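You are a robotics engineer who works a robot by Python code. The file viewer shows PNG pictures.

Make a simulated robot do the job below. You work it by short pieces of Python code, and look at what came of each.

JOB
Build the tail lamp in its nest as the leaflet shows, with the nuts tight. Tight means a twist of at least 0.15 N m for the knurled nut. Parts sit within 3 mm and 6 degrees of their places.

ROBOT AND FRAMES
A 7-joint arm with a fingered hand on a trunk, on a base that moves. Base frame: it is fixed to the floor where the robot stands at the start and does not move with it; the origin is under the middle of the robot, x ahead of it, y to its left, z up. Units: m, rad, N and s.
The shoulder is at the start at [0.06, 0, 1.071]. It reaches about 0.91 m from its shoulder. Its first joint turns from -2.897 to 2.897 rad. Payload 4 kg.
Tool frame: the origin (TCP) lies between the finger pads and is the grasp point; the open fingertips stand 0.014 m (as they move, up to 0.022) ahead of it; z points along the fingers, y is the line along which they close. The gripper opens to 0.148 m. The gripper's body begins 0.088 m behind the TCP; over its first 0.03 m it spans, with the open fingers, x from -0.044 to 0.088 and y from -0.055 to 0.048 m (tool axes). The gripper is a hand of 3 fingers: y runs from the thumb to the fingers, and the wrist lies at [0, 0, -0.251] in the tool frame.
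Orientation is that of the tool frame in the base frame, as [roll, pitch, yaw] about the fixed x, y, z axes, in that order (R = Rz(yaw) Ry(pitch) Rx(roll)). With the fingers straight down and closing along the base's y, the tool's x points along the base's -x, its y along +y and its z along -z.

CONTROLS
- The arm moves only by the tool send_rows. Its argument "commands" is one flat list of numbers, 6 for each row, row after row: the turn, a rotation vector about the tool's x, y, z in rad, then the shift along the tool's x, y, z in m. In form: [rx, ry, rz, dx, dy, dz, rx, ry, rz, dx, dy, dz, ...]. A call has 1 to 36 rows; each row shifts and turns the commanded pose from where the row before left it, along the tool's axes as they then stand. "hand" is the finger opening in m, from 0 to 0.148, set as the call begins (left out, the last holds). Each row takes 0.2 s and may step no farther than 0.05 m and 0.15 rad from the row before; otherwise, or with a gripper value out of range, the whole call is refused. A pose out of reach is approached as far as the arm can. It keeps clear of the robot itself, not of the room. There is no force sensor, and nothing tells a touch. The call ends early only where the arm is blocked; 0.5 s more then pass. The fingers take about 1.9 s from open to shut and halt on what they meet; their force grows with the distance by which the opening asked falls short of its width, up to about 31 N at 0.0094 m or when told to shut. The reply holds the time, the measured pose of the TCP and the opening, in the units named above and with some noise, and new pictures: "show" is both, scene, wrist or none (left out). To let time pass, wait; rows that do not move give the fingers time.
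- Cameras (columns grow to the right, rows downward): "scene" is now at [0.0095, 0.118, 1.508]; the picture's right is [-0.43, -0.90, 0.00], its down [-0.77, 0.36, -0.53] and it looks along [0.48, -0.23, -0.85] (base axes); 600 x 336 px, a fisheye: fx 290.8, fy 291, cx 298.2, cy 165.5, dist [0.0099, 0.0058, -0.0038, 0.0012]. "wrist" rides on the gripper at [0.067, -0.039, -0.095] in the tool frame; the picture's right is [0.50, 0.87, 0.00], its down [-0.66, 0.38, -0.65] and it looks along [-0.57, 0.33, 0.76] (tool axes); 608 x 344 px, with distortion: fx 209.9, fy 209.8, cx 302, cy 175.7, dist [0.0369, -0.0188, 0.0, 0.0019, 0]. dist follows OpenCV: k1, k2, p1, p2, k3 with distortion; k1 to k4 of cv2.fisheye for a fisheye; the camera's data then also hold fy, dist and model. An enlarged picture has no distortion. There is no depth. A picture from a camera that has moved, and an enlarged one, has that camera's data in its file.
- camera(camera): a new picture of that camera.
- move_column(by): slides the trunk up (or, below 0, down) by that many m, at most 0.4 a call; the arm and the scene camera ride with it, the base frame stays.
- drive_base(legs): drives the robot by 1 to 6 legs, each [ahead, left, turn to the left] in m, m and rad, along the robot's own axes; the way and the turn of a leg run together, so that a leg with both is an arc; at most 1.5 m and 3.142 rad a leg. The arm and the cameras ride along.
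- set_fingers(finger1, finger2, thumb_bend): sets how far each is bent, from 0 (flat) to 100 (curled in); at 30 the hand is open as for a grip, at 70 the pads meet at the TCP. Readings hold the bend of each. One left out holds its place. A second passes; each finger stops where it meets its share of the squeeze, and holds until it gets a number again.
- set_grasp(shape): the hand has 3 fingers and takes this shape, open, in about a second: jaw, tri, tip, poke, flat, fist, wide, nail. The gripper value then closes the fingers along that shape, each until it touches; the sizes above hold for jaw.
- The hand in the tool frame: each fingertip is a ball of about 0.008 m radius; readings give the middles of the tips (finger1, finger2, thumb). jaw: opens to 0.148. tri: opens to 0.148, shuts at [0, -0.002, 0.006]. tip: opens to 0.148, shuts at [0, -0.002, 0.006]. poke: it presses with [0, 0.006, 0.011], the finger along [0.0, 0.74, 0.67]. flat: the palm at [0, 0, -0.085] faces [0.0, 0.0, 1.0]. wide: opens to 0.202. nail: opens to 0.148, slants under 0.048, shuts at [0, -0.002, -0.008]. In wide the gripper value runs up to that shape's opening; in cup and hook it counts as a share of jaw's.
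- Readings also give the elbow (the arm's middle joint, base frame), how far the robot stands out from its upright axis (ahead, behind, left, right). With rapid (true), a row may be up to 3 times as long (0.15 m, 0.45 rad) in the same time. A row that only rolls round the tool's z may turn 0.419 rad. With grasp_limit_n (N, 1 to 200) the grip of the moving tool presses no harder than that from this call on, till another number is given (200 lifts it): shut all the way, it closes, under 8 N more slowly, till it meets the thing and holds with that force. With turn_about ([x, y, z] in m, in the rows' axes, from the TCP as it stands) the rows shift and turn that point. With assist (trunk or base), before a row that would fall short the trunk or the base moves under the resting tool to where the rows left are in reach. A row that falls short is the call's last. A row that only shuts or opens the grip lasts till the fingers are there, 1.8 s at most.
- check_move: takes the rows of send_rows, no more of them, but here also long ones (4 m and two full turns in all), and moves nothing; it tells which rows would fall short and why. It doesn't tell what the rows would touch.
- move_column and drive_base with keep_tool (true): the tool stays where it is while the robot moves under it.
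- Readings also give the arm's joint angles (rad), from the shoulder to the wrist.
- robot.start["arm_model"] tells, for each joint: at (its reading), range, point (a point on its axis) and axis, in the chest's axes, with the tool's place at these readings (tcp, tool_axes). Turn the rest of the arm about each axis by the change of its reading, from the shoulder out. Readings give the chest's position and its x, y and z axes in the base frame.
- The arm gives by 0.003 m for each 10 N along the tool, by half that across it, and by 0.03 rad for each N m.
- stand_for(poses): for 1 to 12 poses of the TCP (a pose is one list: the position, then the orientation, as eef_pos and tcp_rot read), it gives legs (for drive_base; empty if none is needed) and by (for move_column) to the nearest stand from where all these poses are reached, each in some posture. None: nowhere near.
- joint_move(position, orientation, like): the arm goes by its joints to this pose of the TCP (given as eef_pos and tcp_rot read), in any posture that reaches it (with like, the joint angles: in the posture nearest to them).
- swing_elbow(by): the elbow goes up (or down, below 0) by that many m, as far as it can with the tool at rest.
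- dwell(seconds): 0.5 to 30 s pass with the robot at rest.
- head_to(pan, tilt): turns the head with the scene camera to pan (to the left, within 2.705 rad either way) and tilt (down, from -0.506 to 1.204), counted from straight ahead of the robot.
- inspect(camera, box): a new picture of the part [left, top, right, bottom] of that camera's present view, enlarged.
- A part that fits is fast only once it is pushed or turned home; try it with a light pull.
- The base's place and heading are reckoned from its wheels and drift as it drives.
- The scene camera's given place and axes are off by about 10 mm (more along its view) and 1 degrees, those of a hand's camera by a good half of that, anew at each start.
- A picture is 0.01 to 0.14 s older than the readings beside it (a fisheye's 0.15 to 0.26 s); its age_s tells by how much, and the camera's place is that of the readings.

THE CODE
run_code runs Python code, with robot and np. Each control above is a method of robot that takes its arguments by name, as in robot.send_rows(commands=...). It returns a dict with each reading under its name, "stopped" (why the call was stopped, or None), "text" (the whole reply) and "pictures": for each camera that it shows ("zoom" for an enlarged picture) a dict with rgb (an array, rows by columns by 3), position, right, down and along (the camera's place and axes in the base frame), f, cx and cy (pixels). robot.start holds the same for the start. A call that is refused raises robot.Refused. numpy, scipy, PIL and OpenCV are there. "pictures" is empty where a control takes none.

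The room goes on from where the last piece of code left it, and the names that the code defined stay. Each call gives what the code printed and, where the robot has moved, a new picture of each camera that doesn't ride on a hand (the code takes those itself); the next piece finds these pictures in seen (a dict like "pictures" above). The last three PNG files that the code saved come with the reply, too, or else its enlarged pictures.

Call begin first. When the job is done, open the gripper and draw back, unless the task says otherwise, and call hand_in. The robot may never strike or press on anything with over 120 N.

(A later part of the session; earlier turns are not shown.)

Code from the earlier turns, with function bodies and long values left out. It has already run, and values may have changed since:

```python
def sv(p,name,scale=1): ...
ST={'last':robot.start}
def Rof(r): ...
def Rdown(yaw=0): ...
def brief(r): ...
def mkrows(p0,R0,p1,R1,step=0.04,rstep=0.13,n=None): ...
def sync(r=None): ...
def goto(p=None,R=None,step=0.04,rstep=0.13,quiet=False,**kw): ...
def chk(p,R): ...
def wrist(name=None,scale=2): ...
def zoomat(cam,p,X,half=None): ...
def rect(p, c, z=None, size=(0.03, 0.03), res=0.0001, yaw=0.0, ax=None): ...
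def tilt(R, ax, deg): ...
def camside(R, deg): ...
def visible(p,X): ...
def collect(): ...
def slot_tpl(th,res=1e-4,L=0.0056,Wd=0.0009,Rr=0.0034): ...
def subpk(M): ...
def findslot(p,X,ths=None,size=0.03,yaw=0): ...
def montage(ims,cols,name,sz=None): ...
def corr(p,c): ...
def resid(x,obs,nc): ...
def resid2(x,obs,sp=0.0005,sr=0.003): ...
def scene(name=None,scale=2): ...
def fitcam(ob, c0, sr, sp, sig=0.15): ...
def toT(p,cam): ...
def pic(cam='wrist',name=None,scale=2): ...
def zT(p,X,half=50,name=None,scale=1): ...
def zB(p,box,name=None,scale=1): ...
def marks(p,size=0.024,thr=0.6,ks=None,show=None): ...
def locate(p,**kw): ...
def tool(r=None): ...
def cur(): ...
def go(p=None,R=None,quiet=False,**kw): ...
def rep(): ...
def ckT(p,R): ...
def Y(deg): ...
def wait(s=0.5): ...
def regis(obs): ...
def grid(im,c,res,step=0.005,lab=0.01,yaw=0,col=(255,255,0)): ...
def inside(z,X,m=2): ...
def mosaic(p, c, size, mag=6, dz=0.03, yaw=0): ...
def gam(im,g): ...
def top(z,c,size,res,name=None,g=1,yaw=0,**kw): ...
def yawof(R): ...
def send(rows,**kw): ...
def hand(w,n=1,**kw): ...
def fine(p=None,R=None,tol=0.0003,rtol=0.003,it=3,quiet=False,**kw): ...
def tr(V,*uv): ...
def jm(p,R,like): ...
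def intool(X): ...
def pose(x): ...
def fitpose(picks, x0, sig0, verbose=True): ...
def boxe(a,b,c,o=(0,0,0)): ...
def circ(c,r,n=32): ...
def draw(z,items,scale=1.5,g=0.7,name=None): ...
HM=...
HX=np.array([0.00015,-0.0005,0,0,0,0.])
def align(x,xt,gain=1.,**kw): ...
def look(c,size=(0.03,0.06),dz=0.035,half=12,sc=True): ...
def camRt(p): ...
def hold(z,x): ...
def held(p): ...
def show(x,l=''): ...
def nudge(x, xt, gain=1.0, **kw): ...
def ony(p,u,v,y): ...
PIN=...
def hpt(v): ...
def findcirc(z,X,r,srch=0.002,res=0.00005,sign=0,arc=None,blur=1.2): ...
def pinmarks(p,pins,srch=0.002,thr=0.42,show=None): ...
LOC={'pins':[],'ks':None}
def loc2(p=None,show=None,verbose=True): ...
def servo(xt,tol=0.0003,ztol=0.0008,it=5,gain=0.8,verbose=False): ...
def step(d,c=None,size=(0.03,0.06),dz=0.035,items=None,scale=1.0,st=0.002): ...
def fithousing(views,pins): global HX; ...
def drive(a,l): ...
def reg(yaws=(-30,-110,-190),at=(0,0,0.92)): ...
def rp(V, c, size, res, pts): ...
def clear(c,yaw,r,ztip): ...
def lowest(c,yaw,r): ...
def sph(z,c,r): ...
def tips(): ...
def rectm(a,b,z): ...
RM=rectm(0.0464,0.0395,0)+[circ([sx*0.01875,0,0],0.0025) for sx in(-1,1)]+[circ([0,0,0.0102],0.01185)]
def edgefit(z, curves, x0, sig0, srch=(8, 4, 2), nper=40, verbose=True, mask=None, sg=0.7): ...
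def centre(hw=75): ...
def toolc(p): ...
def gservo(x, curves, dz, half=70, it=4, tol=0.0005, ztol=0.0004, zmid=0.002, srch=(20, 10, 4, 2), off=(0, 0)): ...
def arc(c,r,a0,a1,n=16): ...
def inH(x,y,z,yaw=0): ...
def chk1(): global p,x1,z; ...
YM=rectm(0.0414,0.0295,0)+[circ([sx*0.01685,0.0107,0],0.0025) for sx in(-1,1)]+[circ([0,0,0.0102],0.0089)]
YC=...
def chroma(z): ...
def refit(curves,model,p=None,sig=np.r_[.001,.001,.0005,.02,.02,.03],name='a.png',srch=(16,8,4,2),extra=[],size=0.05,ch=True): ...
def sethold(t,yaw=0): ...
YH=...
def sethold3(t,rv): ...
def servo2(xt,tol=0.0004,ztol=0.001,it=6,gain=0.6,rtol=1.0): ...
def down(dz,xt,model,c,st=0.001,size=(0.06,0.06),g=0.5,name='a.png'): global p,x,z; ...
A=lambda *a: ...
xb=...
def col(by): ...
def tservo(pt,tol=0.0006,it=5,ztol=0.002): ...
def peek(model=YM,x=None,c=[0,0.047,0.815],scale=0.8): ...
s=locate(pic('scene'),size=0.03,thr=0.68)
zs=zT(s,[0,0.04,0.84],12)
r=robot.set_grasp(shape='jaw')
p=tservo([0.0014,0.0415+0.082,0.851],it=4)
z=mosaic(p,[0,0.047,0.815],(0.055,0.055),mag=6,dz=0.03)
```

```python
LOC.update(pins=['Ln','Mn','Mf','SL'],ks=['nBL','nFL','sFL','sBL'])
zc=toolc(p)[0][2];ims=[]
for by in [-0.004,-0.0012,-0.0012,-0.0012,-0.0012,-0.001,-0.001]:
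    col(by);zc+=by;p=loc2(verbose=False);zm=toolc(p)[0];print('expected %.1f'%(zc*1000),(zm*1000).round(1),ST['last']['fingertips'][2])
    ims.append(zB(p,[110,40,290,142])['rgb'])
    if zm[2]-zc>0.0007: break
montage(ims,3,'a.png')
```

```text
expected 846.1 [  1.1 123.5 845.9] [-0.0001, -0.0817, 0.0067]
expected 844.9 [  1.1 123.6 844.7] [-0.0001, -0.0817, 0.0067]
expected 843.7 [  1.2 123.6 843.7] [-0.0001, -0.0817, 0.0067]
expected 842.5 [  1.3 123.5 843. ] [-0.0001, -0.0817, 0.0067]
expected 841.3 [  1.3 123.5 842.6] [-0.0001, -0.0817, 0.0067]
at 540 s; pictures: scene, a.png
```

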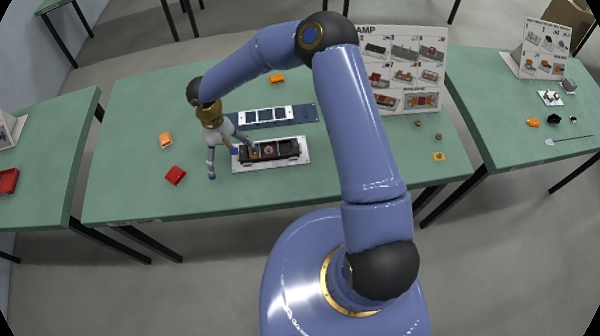

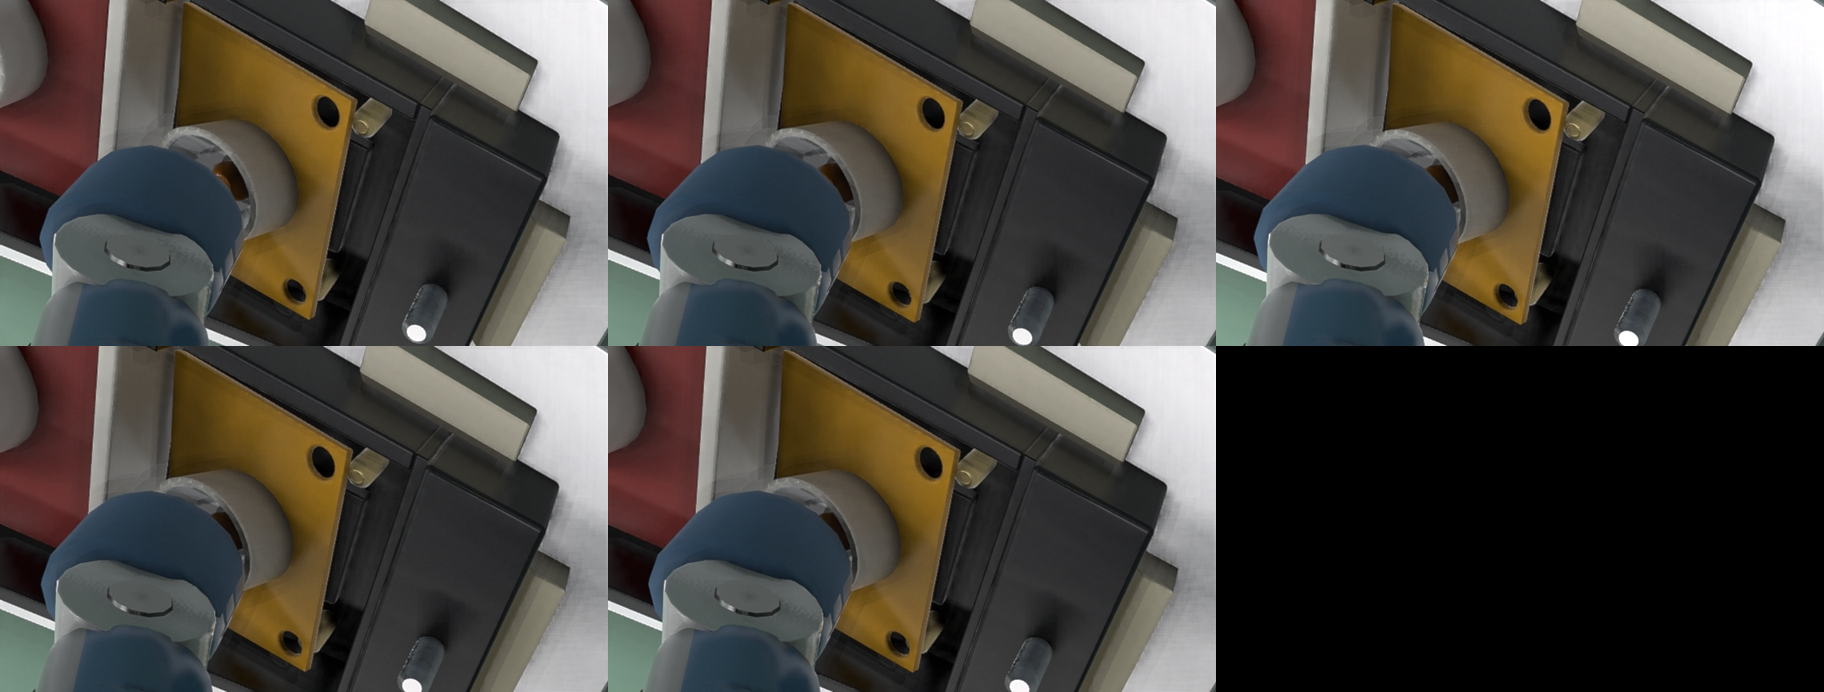

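```python
ims=[]
def drag(d,n):
    for i in range(n):
        go(cur()[0]+d,quiet=True,step=0.0007);wait(0.5);p=loc2(verbose=False);print((toolc(p)[0]*1000).round(1),ST['last']['fingertips'][2])
        ims.append(zB(p,[110,40,290,142])['rgb'])
    montage(ims[-6:],3,'a.png')
drag([0,0.0013,0],3)
```

```text
[  0.9 124.2 842.8] [0.0002, -0.0834, 0.0062]
[  0.4 125.1 842.5] [0.0002, -0.0834, 0.0062]
[  1.7 126.6 841.8] [0.0002, -0.0812, 0.006]
at 544 s; pictures: scene, a.png
```

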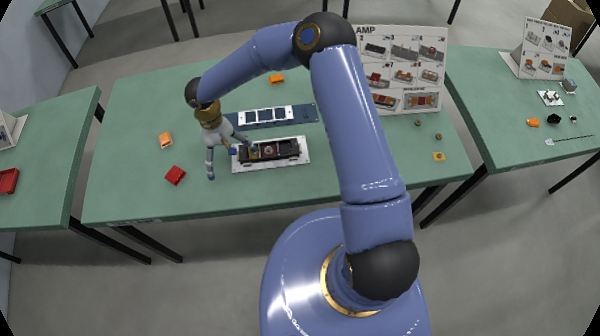

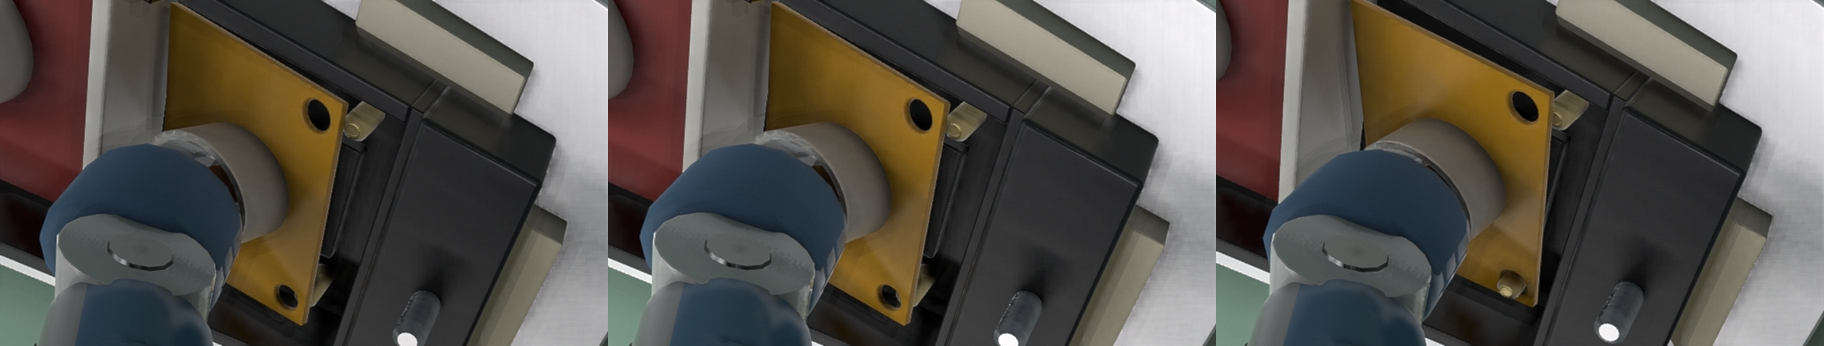

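```python
ims=[];drag([-0.0003,0.0012,-0.0003],3)
```

```text
[  1.8 127.5 841.7] [0.0004, -0.0818, 0.006]
[  1.8 129.2 841.8] [-0.0006, -0.0831, 0.0058]
[  2.2 129.6 841.7] [-0.0006, -0.0831, 0.0058]
at 547 s; pictures: scene, a.png
```

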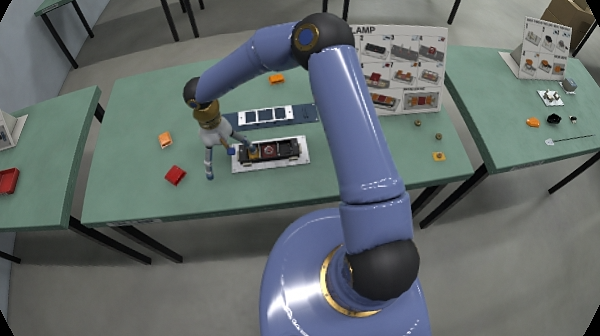

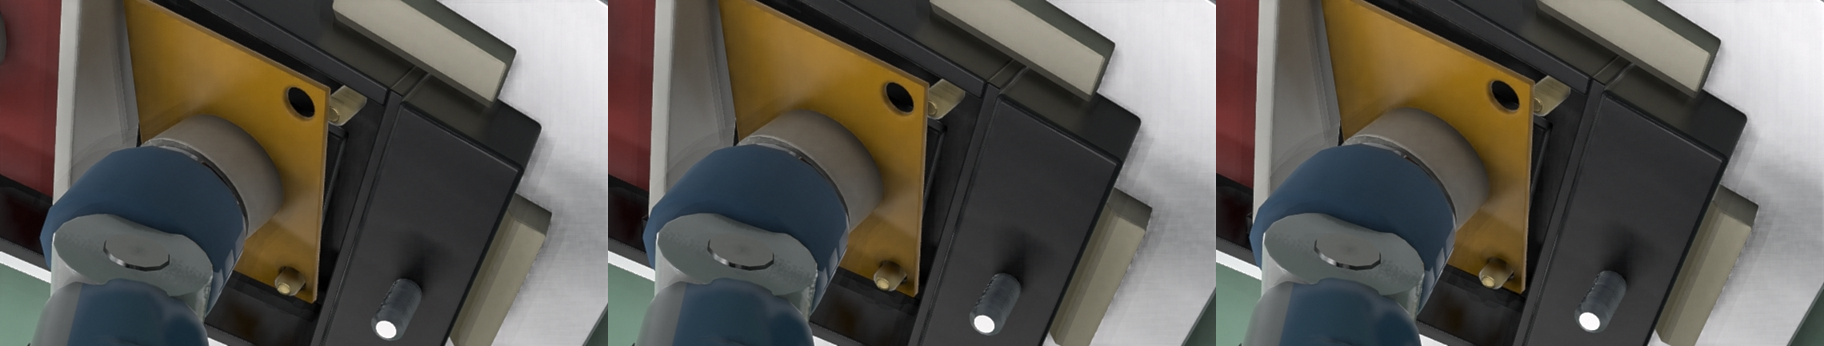

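```python
col(0.004);wait();a=zB(pic(),[110,40,290,142])
go(cur()[0]+[0,0,0.03],step=0.008);col(0.0065)
def views3(y,yaws=(-20,-120,-200),fit=True):
    V=[];PP=[]
    for yy in yaws:
        go([0,y,0.877],Y(yy),quiet=True);wait();p=locate(pic(),thr=0.68);V.append(mosaic(p,[0,y,0.812],(0.055,0.06),mag=6,dz=0.022));PP.append(p)
    if fit: fithousing(PP,['Rn','Rf','SR','SL','Mn','Mf']);HX[2]=0
    for i,m in enumerate(V): draw(m,[(HM,HX,(0,255,0))],scale=1.5,name='h%d.png'%i)
    return V
V=views3(0.047);print(ST['last']['trunk travel left (down, up)'])
```

```text
t 550.4 T [0.0037 0.1309 0.8721] err [ 3.3 -3.   1. ] rot [-1.  4. -2.] w 0.1476 bend [30.0, 30.0, 30.0] j7 -0.358
wrist marks ['nBL', 'nFL', 'nFR', 'sFL', 'sFR'] corr [-0.3 -1.  -1.5  0.5  0.1  0.5] res 0.32
wrist marks ['nBL', 'nBR', 'nFR', 'sFR', 'sBR'] corr [ 1.  -1.4  2.7  0.6  0.2  0.6] res 0.05
wrist marks ['nBR', 'nFL'] corr [ 0.2 -0.6  1.9 -0.1  0.  -0.2] res 0.02
housing (5 marks) [-0.43  0.48  0.23] [-0.   -0.    0.05]
[-0.568, 0.022]
at 560 s; pictures: scene, h0.png, h1.png, h2.png
```

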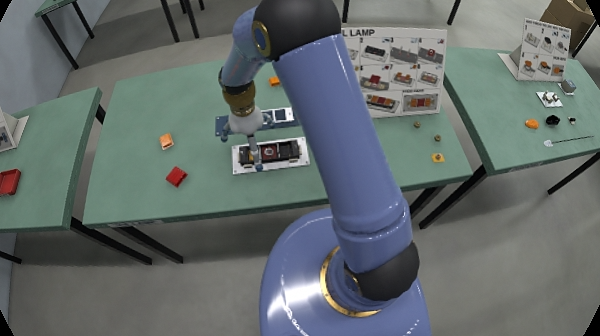

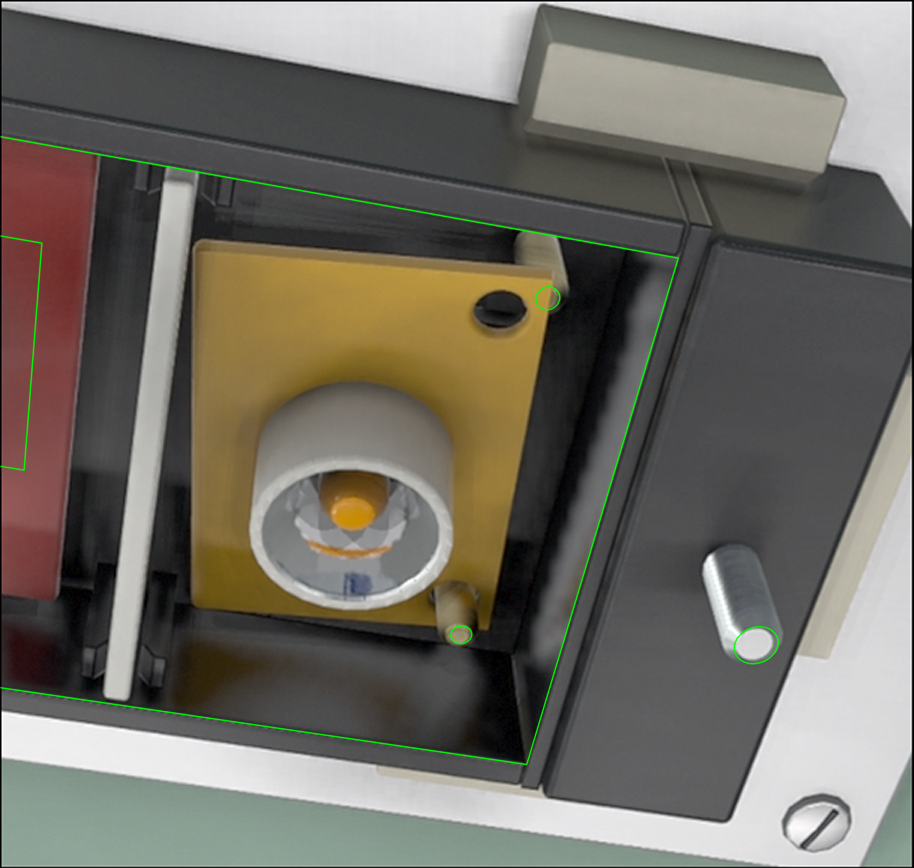

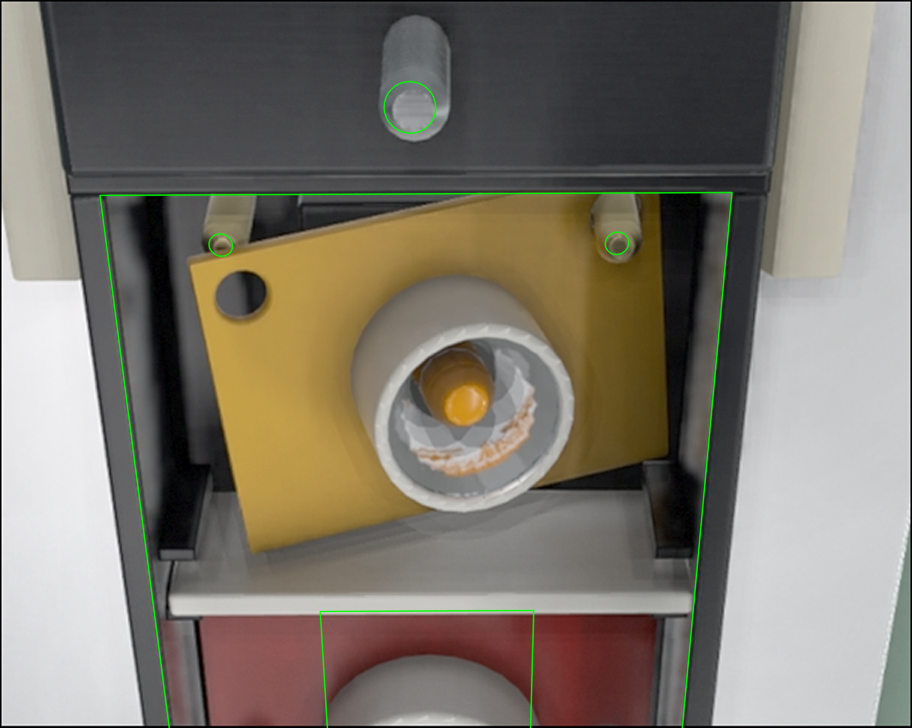

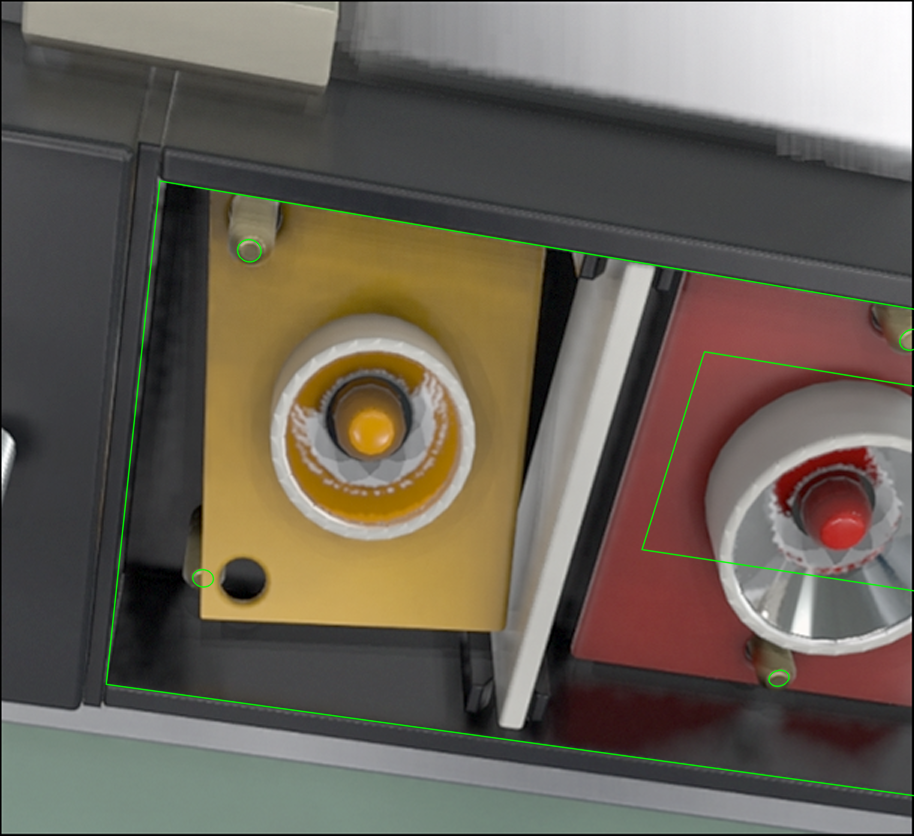

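```python
xb=fitpose([(V[0],[-.01685,.0107,0],A(500,312),1),(V[0],[.01685,.0107,0],A(453,601),2),(V[0],[0,0,.0102],A(351,533),1.5),(V[1],[-.01685,.0107,0],A(242,295),1),(V[1],[0,0,.0102],A(474,419),1.5),
(V[2],[-.01685,.0107,0],A(243,581),1),(V[2],[0,0,.0102],A(373,439),1.5),(V[1],[-.0207,.01475,0],A(189,264),1),(V[2],[-.0207,.01475,0],A(200,620),1),(V[0],[-.0207,.01475,0],A(554,277),1),(V[0],[-.0207,-.0152,0],A(192,246),1.5),(V[1],[-.0207,-.0152,0],A(251,554),1.5),(V[1],[.0207,-.0152,0],A(668,454),1.5)],np.r_[0,.046,.818,0,.2,0.1],np.r_[.01,.01,.01,.5,.5,.5])
R_,t_=pose(xb)
for n,q in dict(holeN=[-.01685,.0107,0],holeF=[.01685,.0107,0],cup=[0,0,.0102],innerN=[-.0207,-.01475,-.0016],innerF=[.0207,-.01475,-.0016],cupIn=[0,-.0089,.0102],cupOut=[0,.0089,.0102],cupN=[-.0089,0,.0102]).items(): print(n,((R_@q+t_)*1000).round(1))
print('pin tip in board frame',(R_.T@(hpt(PIN['Ln'])-t_)*1000).round(1))
montage([draw(m,[(YM,xb,(255,0,0))],scale=1) for m in V],3,'a.png')
```

```text
pos [  1.47  46.52 818.23] rot deg [ 1.94 14.04  6.34] sd [0.06 0.07 0.12] [0.45 0.4  0.19] res [-1.   1.3  0.7 -0.5  0.5  1.1 -1.7  0.8 -1.5 -0.2  0.9 -0.6 -0.3  1.2 -2.  -0.9  0.9 -2.3 -0.5  1.6 -0.1  0.6 -0.2 -1.  -1.4 -0.4]
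holeN [-15.9  55.2 822.8]
holeF [ 16.6  59.1 814.7]
cup [  4.   46.3 828.1]
innerN [-17.3  29.6 821. ]
innerF [ 22.6  34.3 811. ]
cupIn [  4.9  37.5 827.7]
cupOut [  3.   55.2 828.5]
cupN [ -4.6  45.3 830.3]
pin tip in board frame [-17.4  14.7  -2. ]
at 560 s; pictures: a.png
```

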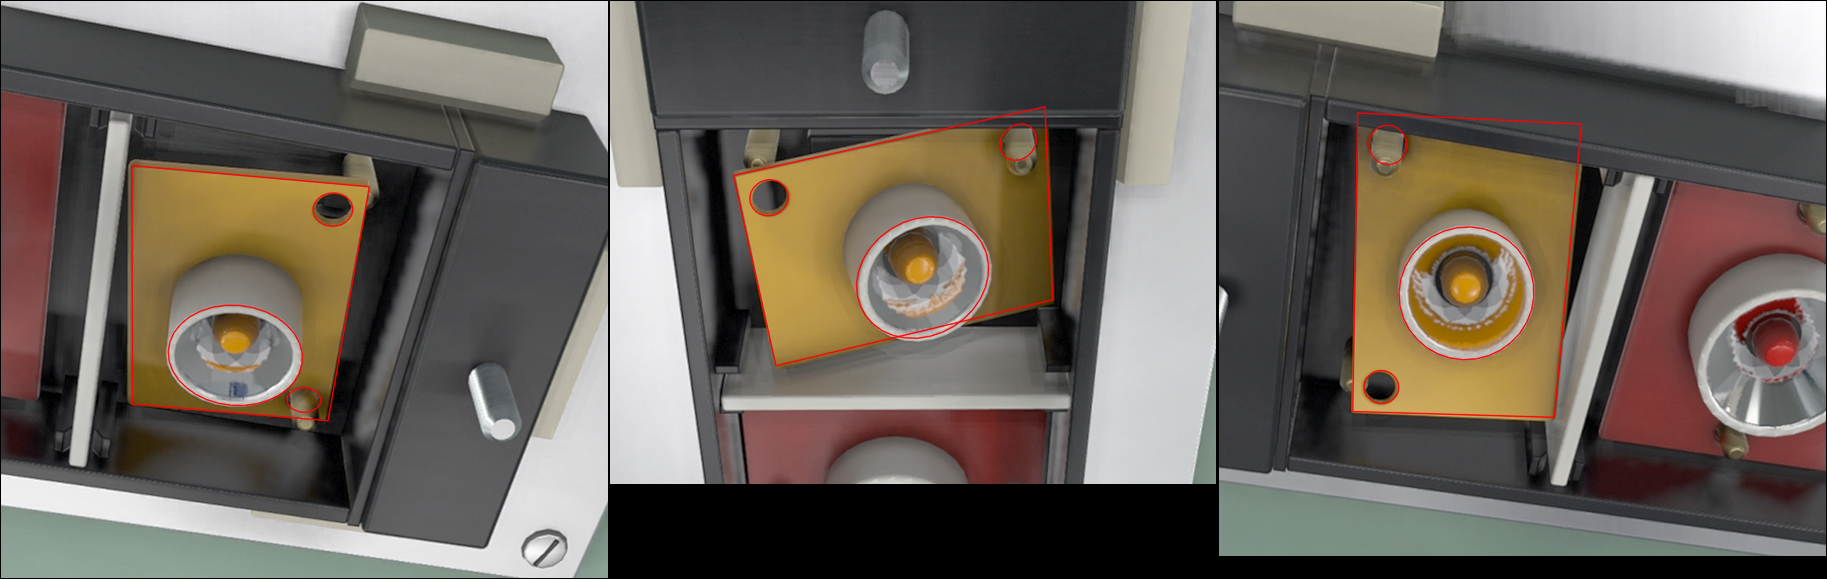

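```python
go([0,0.045,0.875],Y(-100));go([0.003,0.033,0.865],Y(0))
r=robot.set_grasp(shape='poke');ST['last']=r;r=wait();print(r['fingertips'])
LOC.update(pins=['Rn','Rf','Mn','Mf','SR'],ks=['nFL','nBL'])
p=tservo([0.003,0.033,0.852])
zc=toolc(p)[0][2];ims=[]
BOX=[235,105,385,190]
for by in [0.847-zc,-0.0012,-0.0012,-0.0012]:
    col(by);zc+=by;p=loc2(verbose=False);zm=toolc(p)[0];print('expected %.1f'%(zc*1000),(zm*1000).round(1),ST['last']['fingertips'][2])
    ims.append(draw(zB(p,BOX),[(YM,xb,(255,0,0))],scale=1))
    if zm[2]-zc>0.0007: break
montage(ims,2,'a.png')
```

```text
t 563.1 T [0.0017 0.0417 0.8772] err [ 1.7 -3.3  2.2] rot [4. 2. 3.] w 0.1476 bend [30.0, 30.0, 30.0] j7 1.04
t 566.3 T [0.0063 0.0317 0.8678] err [ 3.3 -1.3  2.8] rot [-2.  1.  1.] w 0.1476 bend [30.0, 30.0, 30.0] j7 -0.449
[[0.0169, 0.0085, -0.0317], [-0.0157, 0.009, -0.0315], [-0.0003, 0.0003, 0.0063]]
  to go [ -3.18   1.21 -16.75]
  to go [ 0.18  1.86 -1.12]
  to go [-0.05  0.78  0.11]
  to go [-0.33 -0.26  0.41]
expected 847.0 [  3.4  33.4 847.3] [-0.0003, 0.0003, 0.0063]
expected 845.8 [  3.5  33.5 846. ] [-0.0003, 0.0003, 0.0063]
expected 844.6 [  3.5  32.5 844.8] [-0.0003, 0.0003, 0.0063]
expected 843.4 [  3.6  32.6 843.6] [-0.0003, 0.0003, 0.0063]
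at 577 s; pictures: scene, a.png
```

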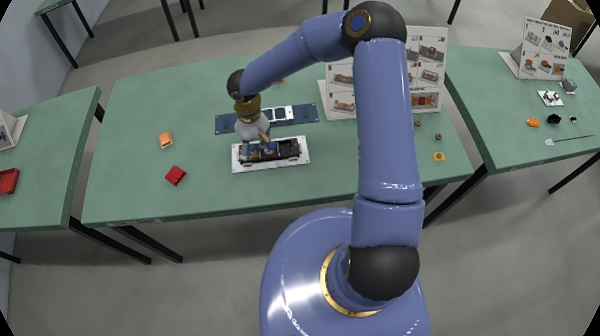

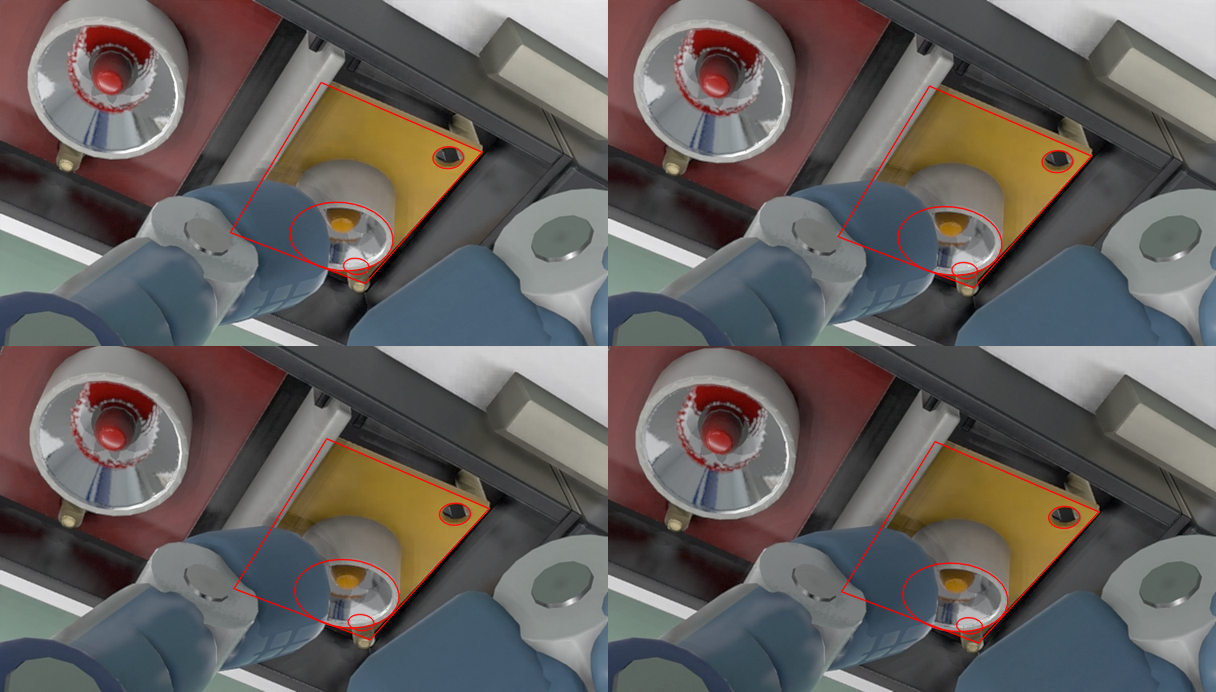

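```python
ims=[]
def push(d,n,dcol=0):
    for i in range(n):
        go(cur()[0]+d,quiet=True,step=0.0005);wait(0.5)
        if dcol: col(dcol)
        p=loc2(verbose=False);print((toolc(p)[0]*1000).round(1),ST['last']['fingertips'][2])
        ims.append(draw(zB(p,BOX),[(YM,xb,(255,0,0))],scale=1))
    montage(ims[-6:],3,'a.png')
push([0,0.0012,0],2,-0.0006);push([0,0.0011,0],2)
```

```text
[  3.   34.5 843.3] [-0.0003, 0.0003, 0.0063]
[  2.   36.4 842.3] [0.0005, -0.0004, 0.0053]
[  2.3  37.4 842.9] [0.0003, -0.0011, 0.0074]
[  1.6  38.4 842.5] [-0.0004, -0.001, 0.0062]
at 584 s; pictures: scene, a.png
```

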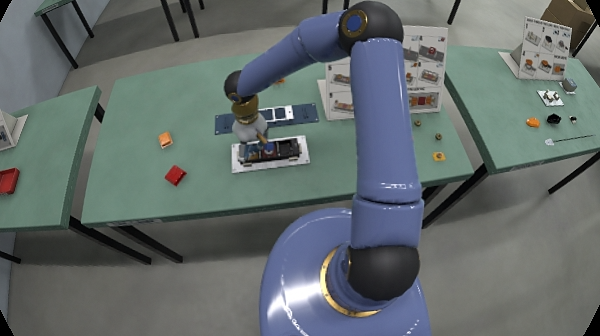

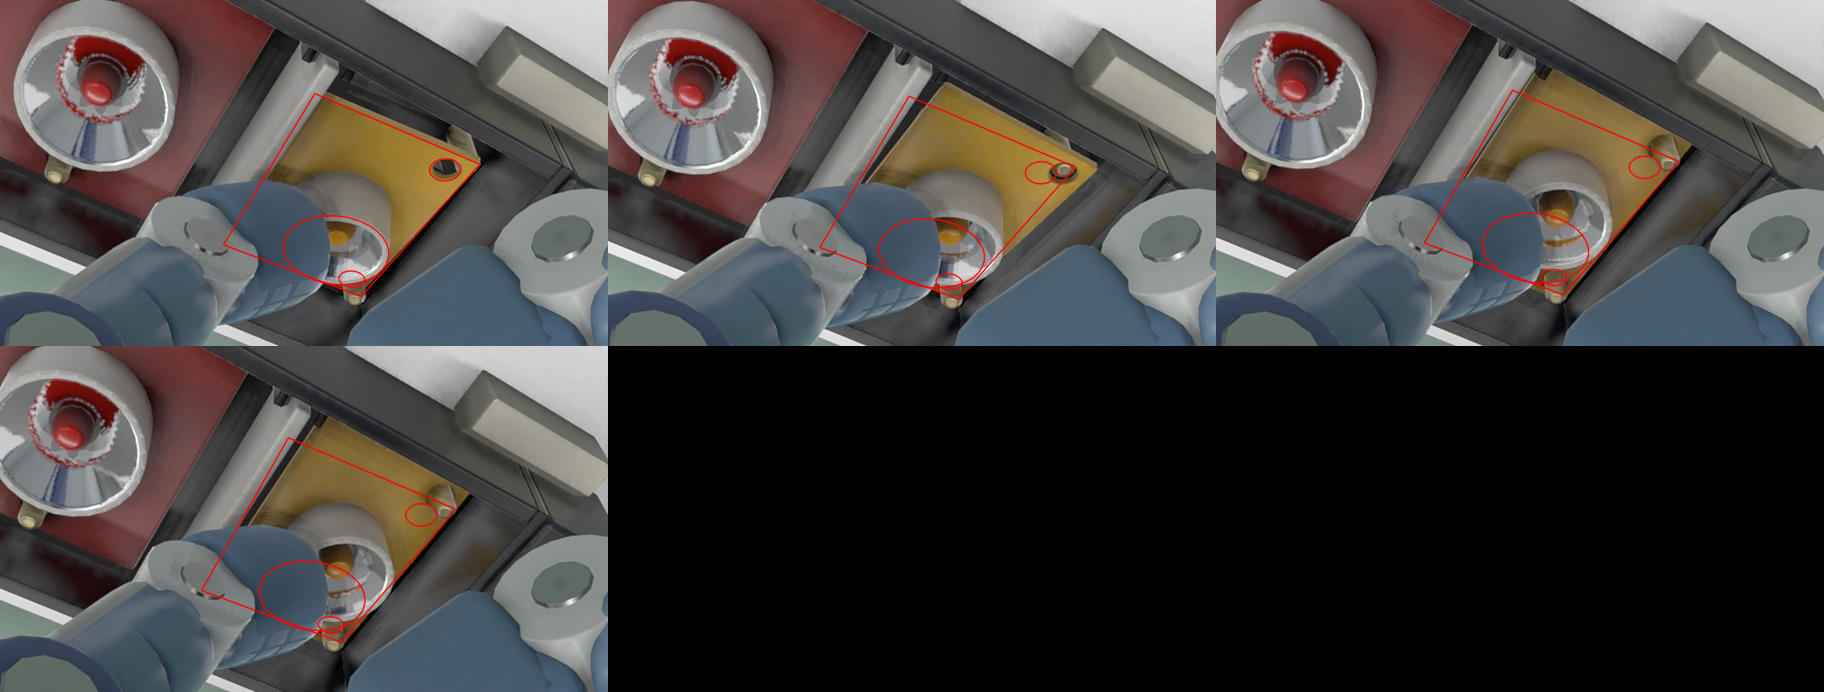

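```python
col(0.0095);go(cur()[0]+[0,0,0.025],step=0.008);print(ST['last']['trunk travel left (down, up)'])
r=robot.set_grasp(shape='jaw');ST['last']=r;hand(0.148)
V=views3(0.03,yaws=(-20,-120))
cv=[YM[3],[[-.018,.01475,0],[.018,.01475,0]]]
x1=edgefit(V,[[YM[3],[[-.018,.01475,0],[.018,.01475,0]],[[.0207,-.01,0],[.0207,.01,0]]],[YM[3],[[-.0207,-.01,0],[-.0207,.01,0]],[[.0207,-.01,0],[.0207,.01,0]]]],inH(0,.048,.8156),np.r_[.002,.002,.002,.05,.05,.05],srch=(5,3,2))
montage([draw(m,[(YM,inH(0,.048,.8156),(255,0,0)),(RM,inH(0,0,.8156),(0,255,0))],scale=1.4) for m in V],2,'a.png')
go([-0.05,-0.2,0.89],Y(-110),quiet=True);hand(0.03);go([-0.0855,-0.5325,0.86],Y(-92));wait()
```

```text
t 586.9 T [0.0023 0.0389 0.8745] err [ 2.3 -1.   0.9] rot [ 1. -0. -1.] w 0.0001 bend [78.0, 78.0, 88.0] j7 -0.433
[-0.568, 0.022]
wrist marks ['nBL', 'nFL', 'nFR', 'sFL'] corr [-1.1  0.5  2.2  0.9 -0.3  0.4] res 0.22
wrist marks ['nBL', 'nBR', 'nFL', 'nFR', 'sFR', 'sBR'] corr [-2.3 -3.   3.9  2.2 -0.8  0.2] res 0.55
housing (6 marks) [-0.03  0.54  0.14] [-0.   -0.   -0.05]
edge fit [ -0.02  48.64 815.74] [ 0.41 -0.46 -0.1 ] n 293 med 0.49 in 0.93
t 599.8 T [-0.0838 -0.5355  0.8631] err [ 1.7 -3.   3.1] rot [0. 4. 2.] w 0.0313 bend [62.0, 62.0, 61.0] j7 -0.382
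at 600 s; pictures: scene, h0.png, h1.png, a.png
```

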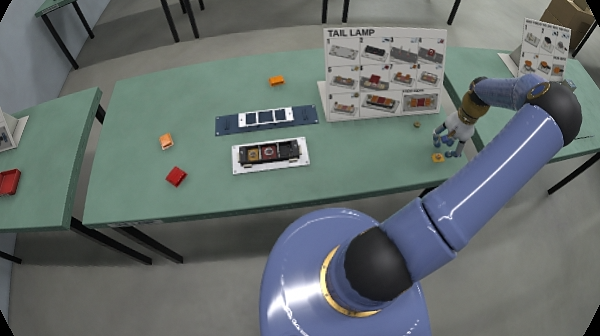

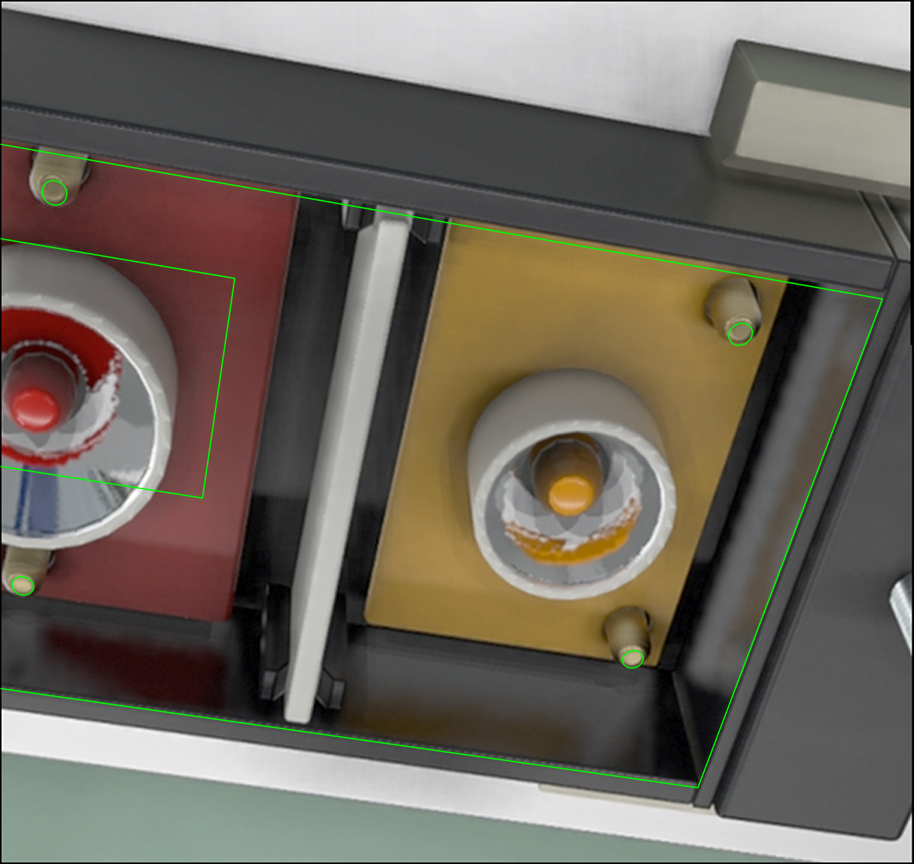

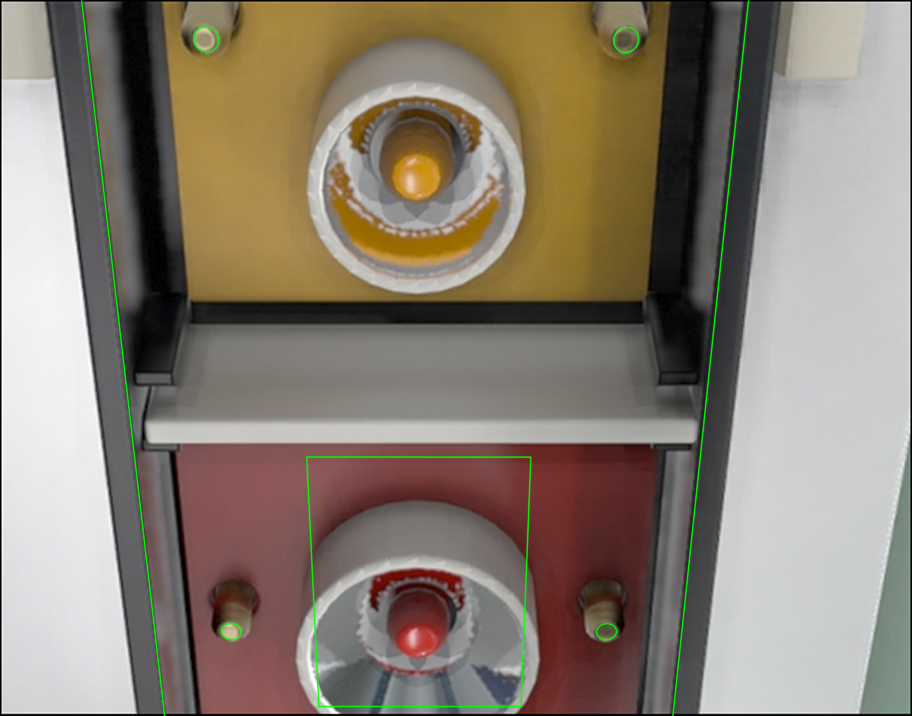

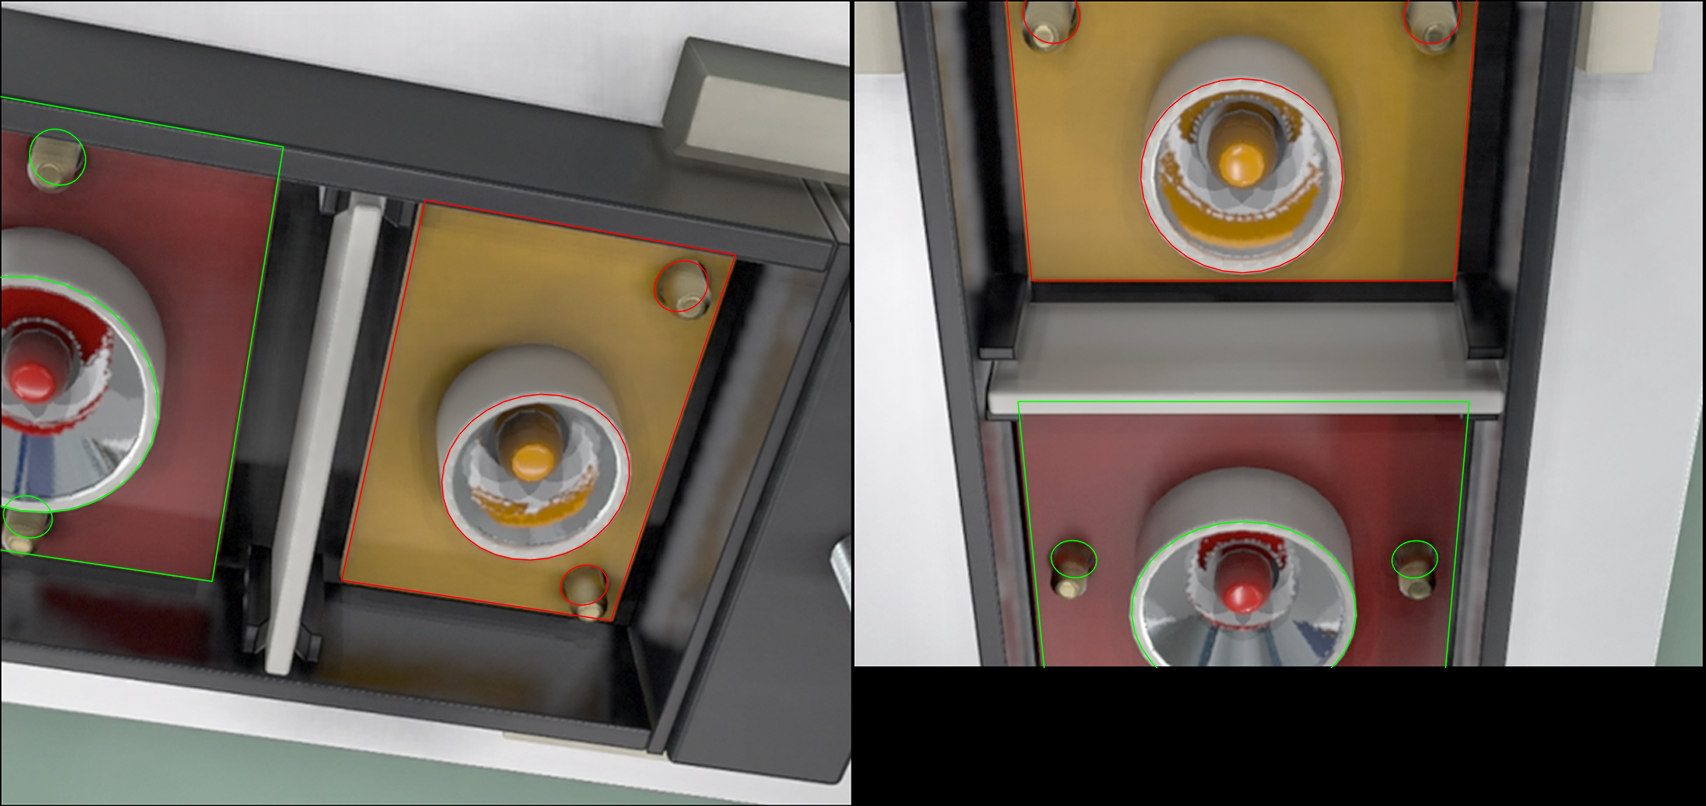

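```python
xy=np.r_[-0.0855,-0.5325,0.8018,0,0,np.radians(-92)]
xy,z=gservo(xy,YC,0.040,it=1)
xy,z=gservo(xy,YC,0.029,it=5,tol=0.0006,ztol=0.002)
d=xy[2]+0.0230-toolc(z)[0][2];col(d);CV=d
xy,z=gservo(xy,YC,0.023,it=0)
i0=draw(z,[(YM,xy,(0,255,0))],scale=1);hold(z,xy)
hand(0.012);wait();hand(0.0,grasp_limit_n=5);wait(1);rep();print(ST['last']['fingertips']);a=centre(70)
col(-CV);print(ST['last']['fingertips']);b=centre(70)
go(cur()[0]+[0,0,0.006],step=0.002);wait(5);c=centre(70)
montage([i0,a['rgb'],b['rgb'],c['rgb']],2,'b.png')
sethold([0,-0.0026,0.0232],0)
x,i1=refit(YH,YM,sig=np.r_[.001,.001,.0005,.01,.01,.04])
```

```text
to go [ -2.35   0.98 -23.17] yaw -92.0
  to go [-0.13 -0.02  2.16] yaw -91.8
  to go [-0.15 -0.01 -8.78] yaw -91.9
  to go [ 0.58 -1.05 -1.5 ] yaw -91.6
  to go [ 0.5  -0.8  -0.93] yaw -91.6
  to go [-0.41  0.58 -0.19] yaw -91.6
  to go [-0.44  0.57 -0.22] yaw -91.6
  to go [ 1.04 -0.59  0.64] yaw -91.6
  to go [ 1.11 -0.45  0.32] yaw -91.2
t 613.0 T [-0.0867 -0.5336  0.8231] err [ 1.1 -1.6  2.5] rot [-2.  4. -0.] w 0.0137 bend [70.0, 70.0, 66.0] j7 -0.353
[[0.0092, 0.0036, 0.0038], [-0.0094, 0.0039, 0.0038], [-0.0004, -0.0109, 0.0034]]
[[0.0092, 0.0036, 0.0038], [-0.0094, 0.0039, 0.0038], [-0.0004, -0.0109, 0.0034]]
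t 615.1 T [-0.0858 -0.5345  0.8351] err [ 2.  -2.4  3.2] rot [-2.  4. -0.] w 0.0136 bend [70.0, 70.0, 66.0] j7 -0.356
edge fit [ -88.53 -532.22  812.05] [  0.15  -0.74 -93.31] n 110 med 0.08 in 1.0
in tool [-0.63 -1.82 22.3 ] [ 0.75 -0.35 -1.36]
at 620 s; pictures: scene, b.png, a.png
```

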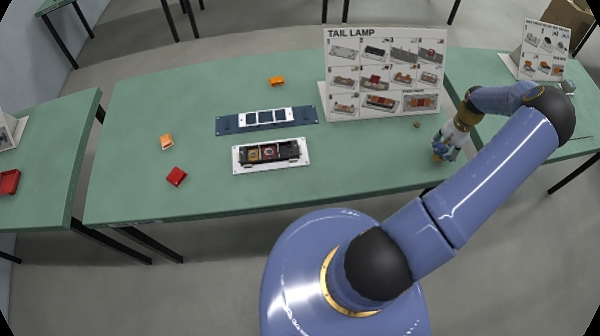

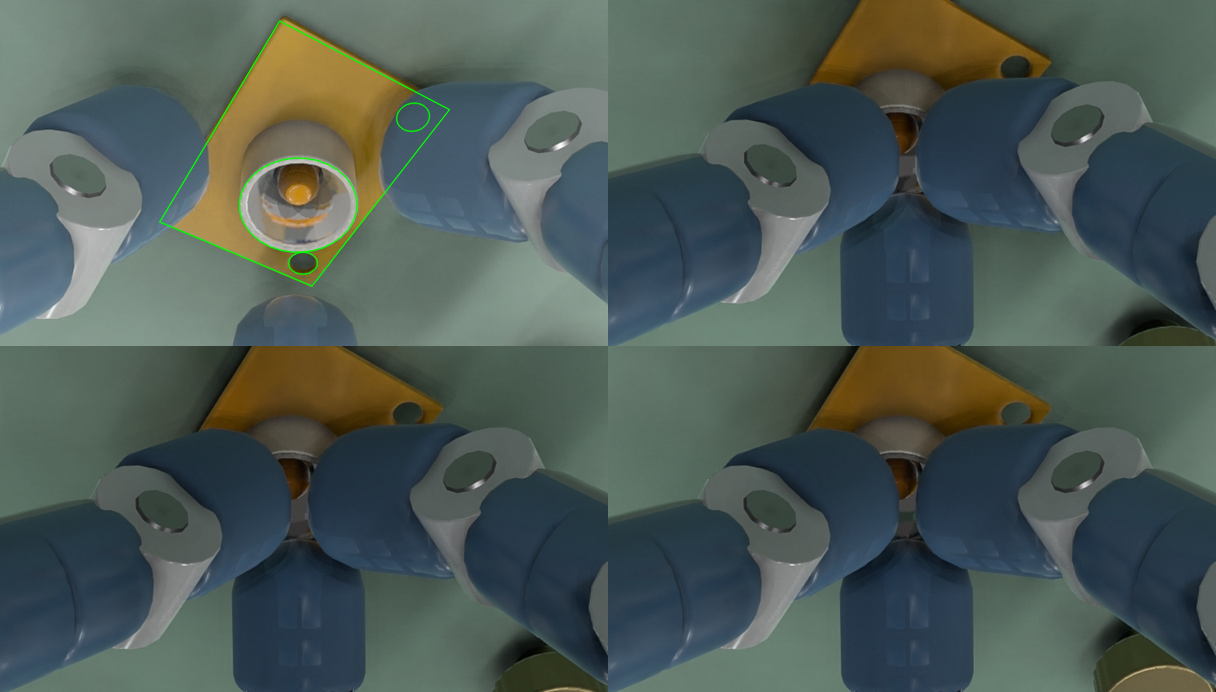

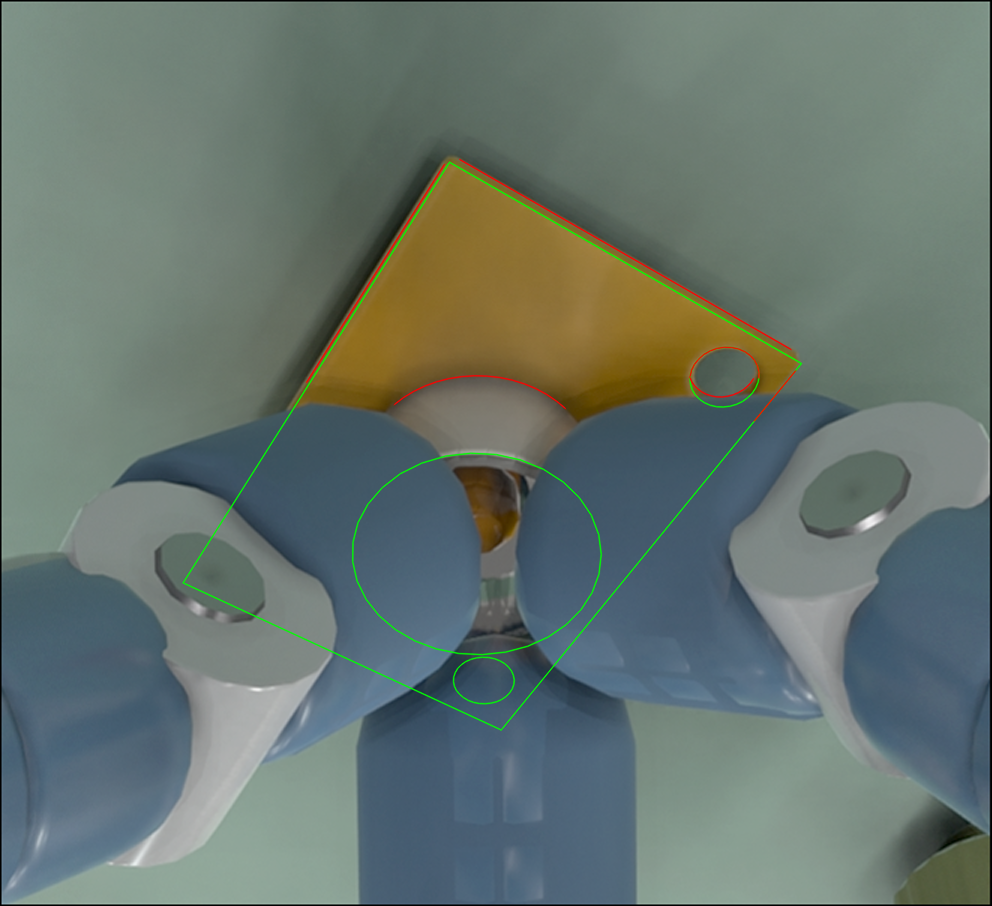

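```python
go([-0.10,-0.35,0.838],Y(-130),step=0.015,rstep=0.06);go([-0.095,-0.05,0.838],Y(-178.6),step=0.018,rstep=0.06);wait()
x,i1=refit(YH,YM,sig=np.r_[.001,.001,.0004,.005,.005,.04],srch=(8,4,2),name='b.png')
go([-0.09,-0.05,0.866],step=0.008);go([0,-0.050,0.866],step=0.012);wait();print(ST['last']['joint angles'])
LOC.update(pins=['Ln','Lf','Mn','Mf','SL'],ks=['nBL','nBR','nFL','nFR'])
p=loc2(show='c.png')
p,x=servo2(inH(0,-0.04805,0.835,np.pi),tol=0.001,ztol=0.002,it=2)
z=mosaic(p,[0,-0.048,0.815],(0.06,0.06),mag=6,dz=0.02);draw(z,[(HM,HX,(0,255,0)),(YM,x,(255,0,0))],scale=1.3,name='a.png');
```

```text
t 623.1 T [-0.0987 -0.3504  0.8409] err [ 1.3 -0.4  2.9] rot [-2. -1.  5.] w 0.0136 bend [70.0, 70.0, 66.0] j7 0.545
t 627.0 T [-0.0939 -0.0515  0.841 ] err [ 1.1 -1.5  3. ] rot [ 7. -1.  0.] w 0.0137 bend [70.0, 70.0, 66.0] j7 1.824
edge fit [-93.1  -48.84 818.96] [  -0.27   -2.27 -180.25] n 110 med 0.05 in 0.98
in tool [-0.45 -1.94 22.17] [ 1.85 -0.33 -1.85]
t 628.7 T [-0.0888 -0.0534  0.8702] err [ 1.2 -3.4  4.2] rot [-3. -0.  2.] w 0.0137 bend [70.0, 70.0, 66.0] j7 1.822
t 630.7 T [-0.0005 -0.0512  0.8699] err [-0.5 -1.2  3.9] rot [-3. -0.  2.] w 0.0137 bend [70.0, 70.0, 66.0] j7 1.792
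[-0.232, 0.635, 0.007, 1.981, -0.014, 0.525, 1.792]
  marks ['nBR', 'nFL', 'nFR', 'Ln', 'Lf', 'Mn', 'Mf', 'SL'] corr [-1.7 -1.7  1.4  0.9 -1.2 -0.6] res [0.28 0.78 0.08 0.26 0.14 0.21 0.08 0.14]
  to go [ -2.96   0.75 -13.35] [ 2.03 -0.28  0.28]
  to go [-0.5  -0.54  0.1 ] [-0.22  0.16  0.27]
at 633 s; pictures: scene, b.png, c.png, a.png
```

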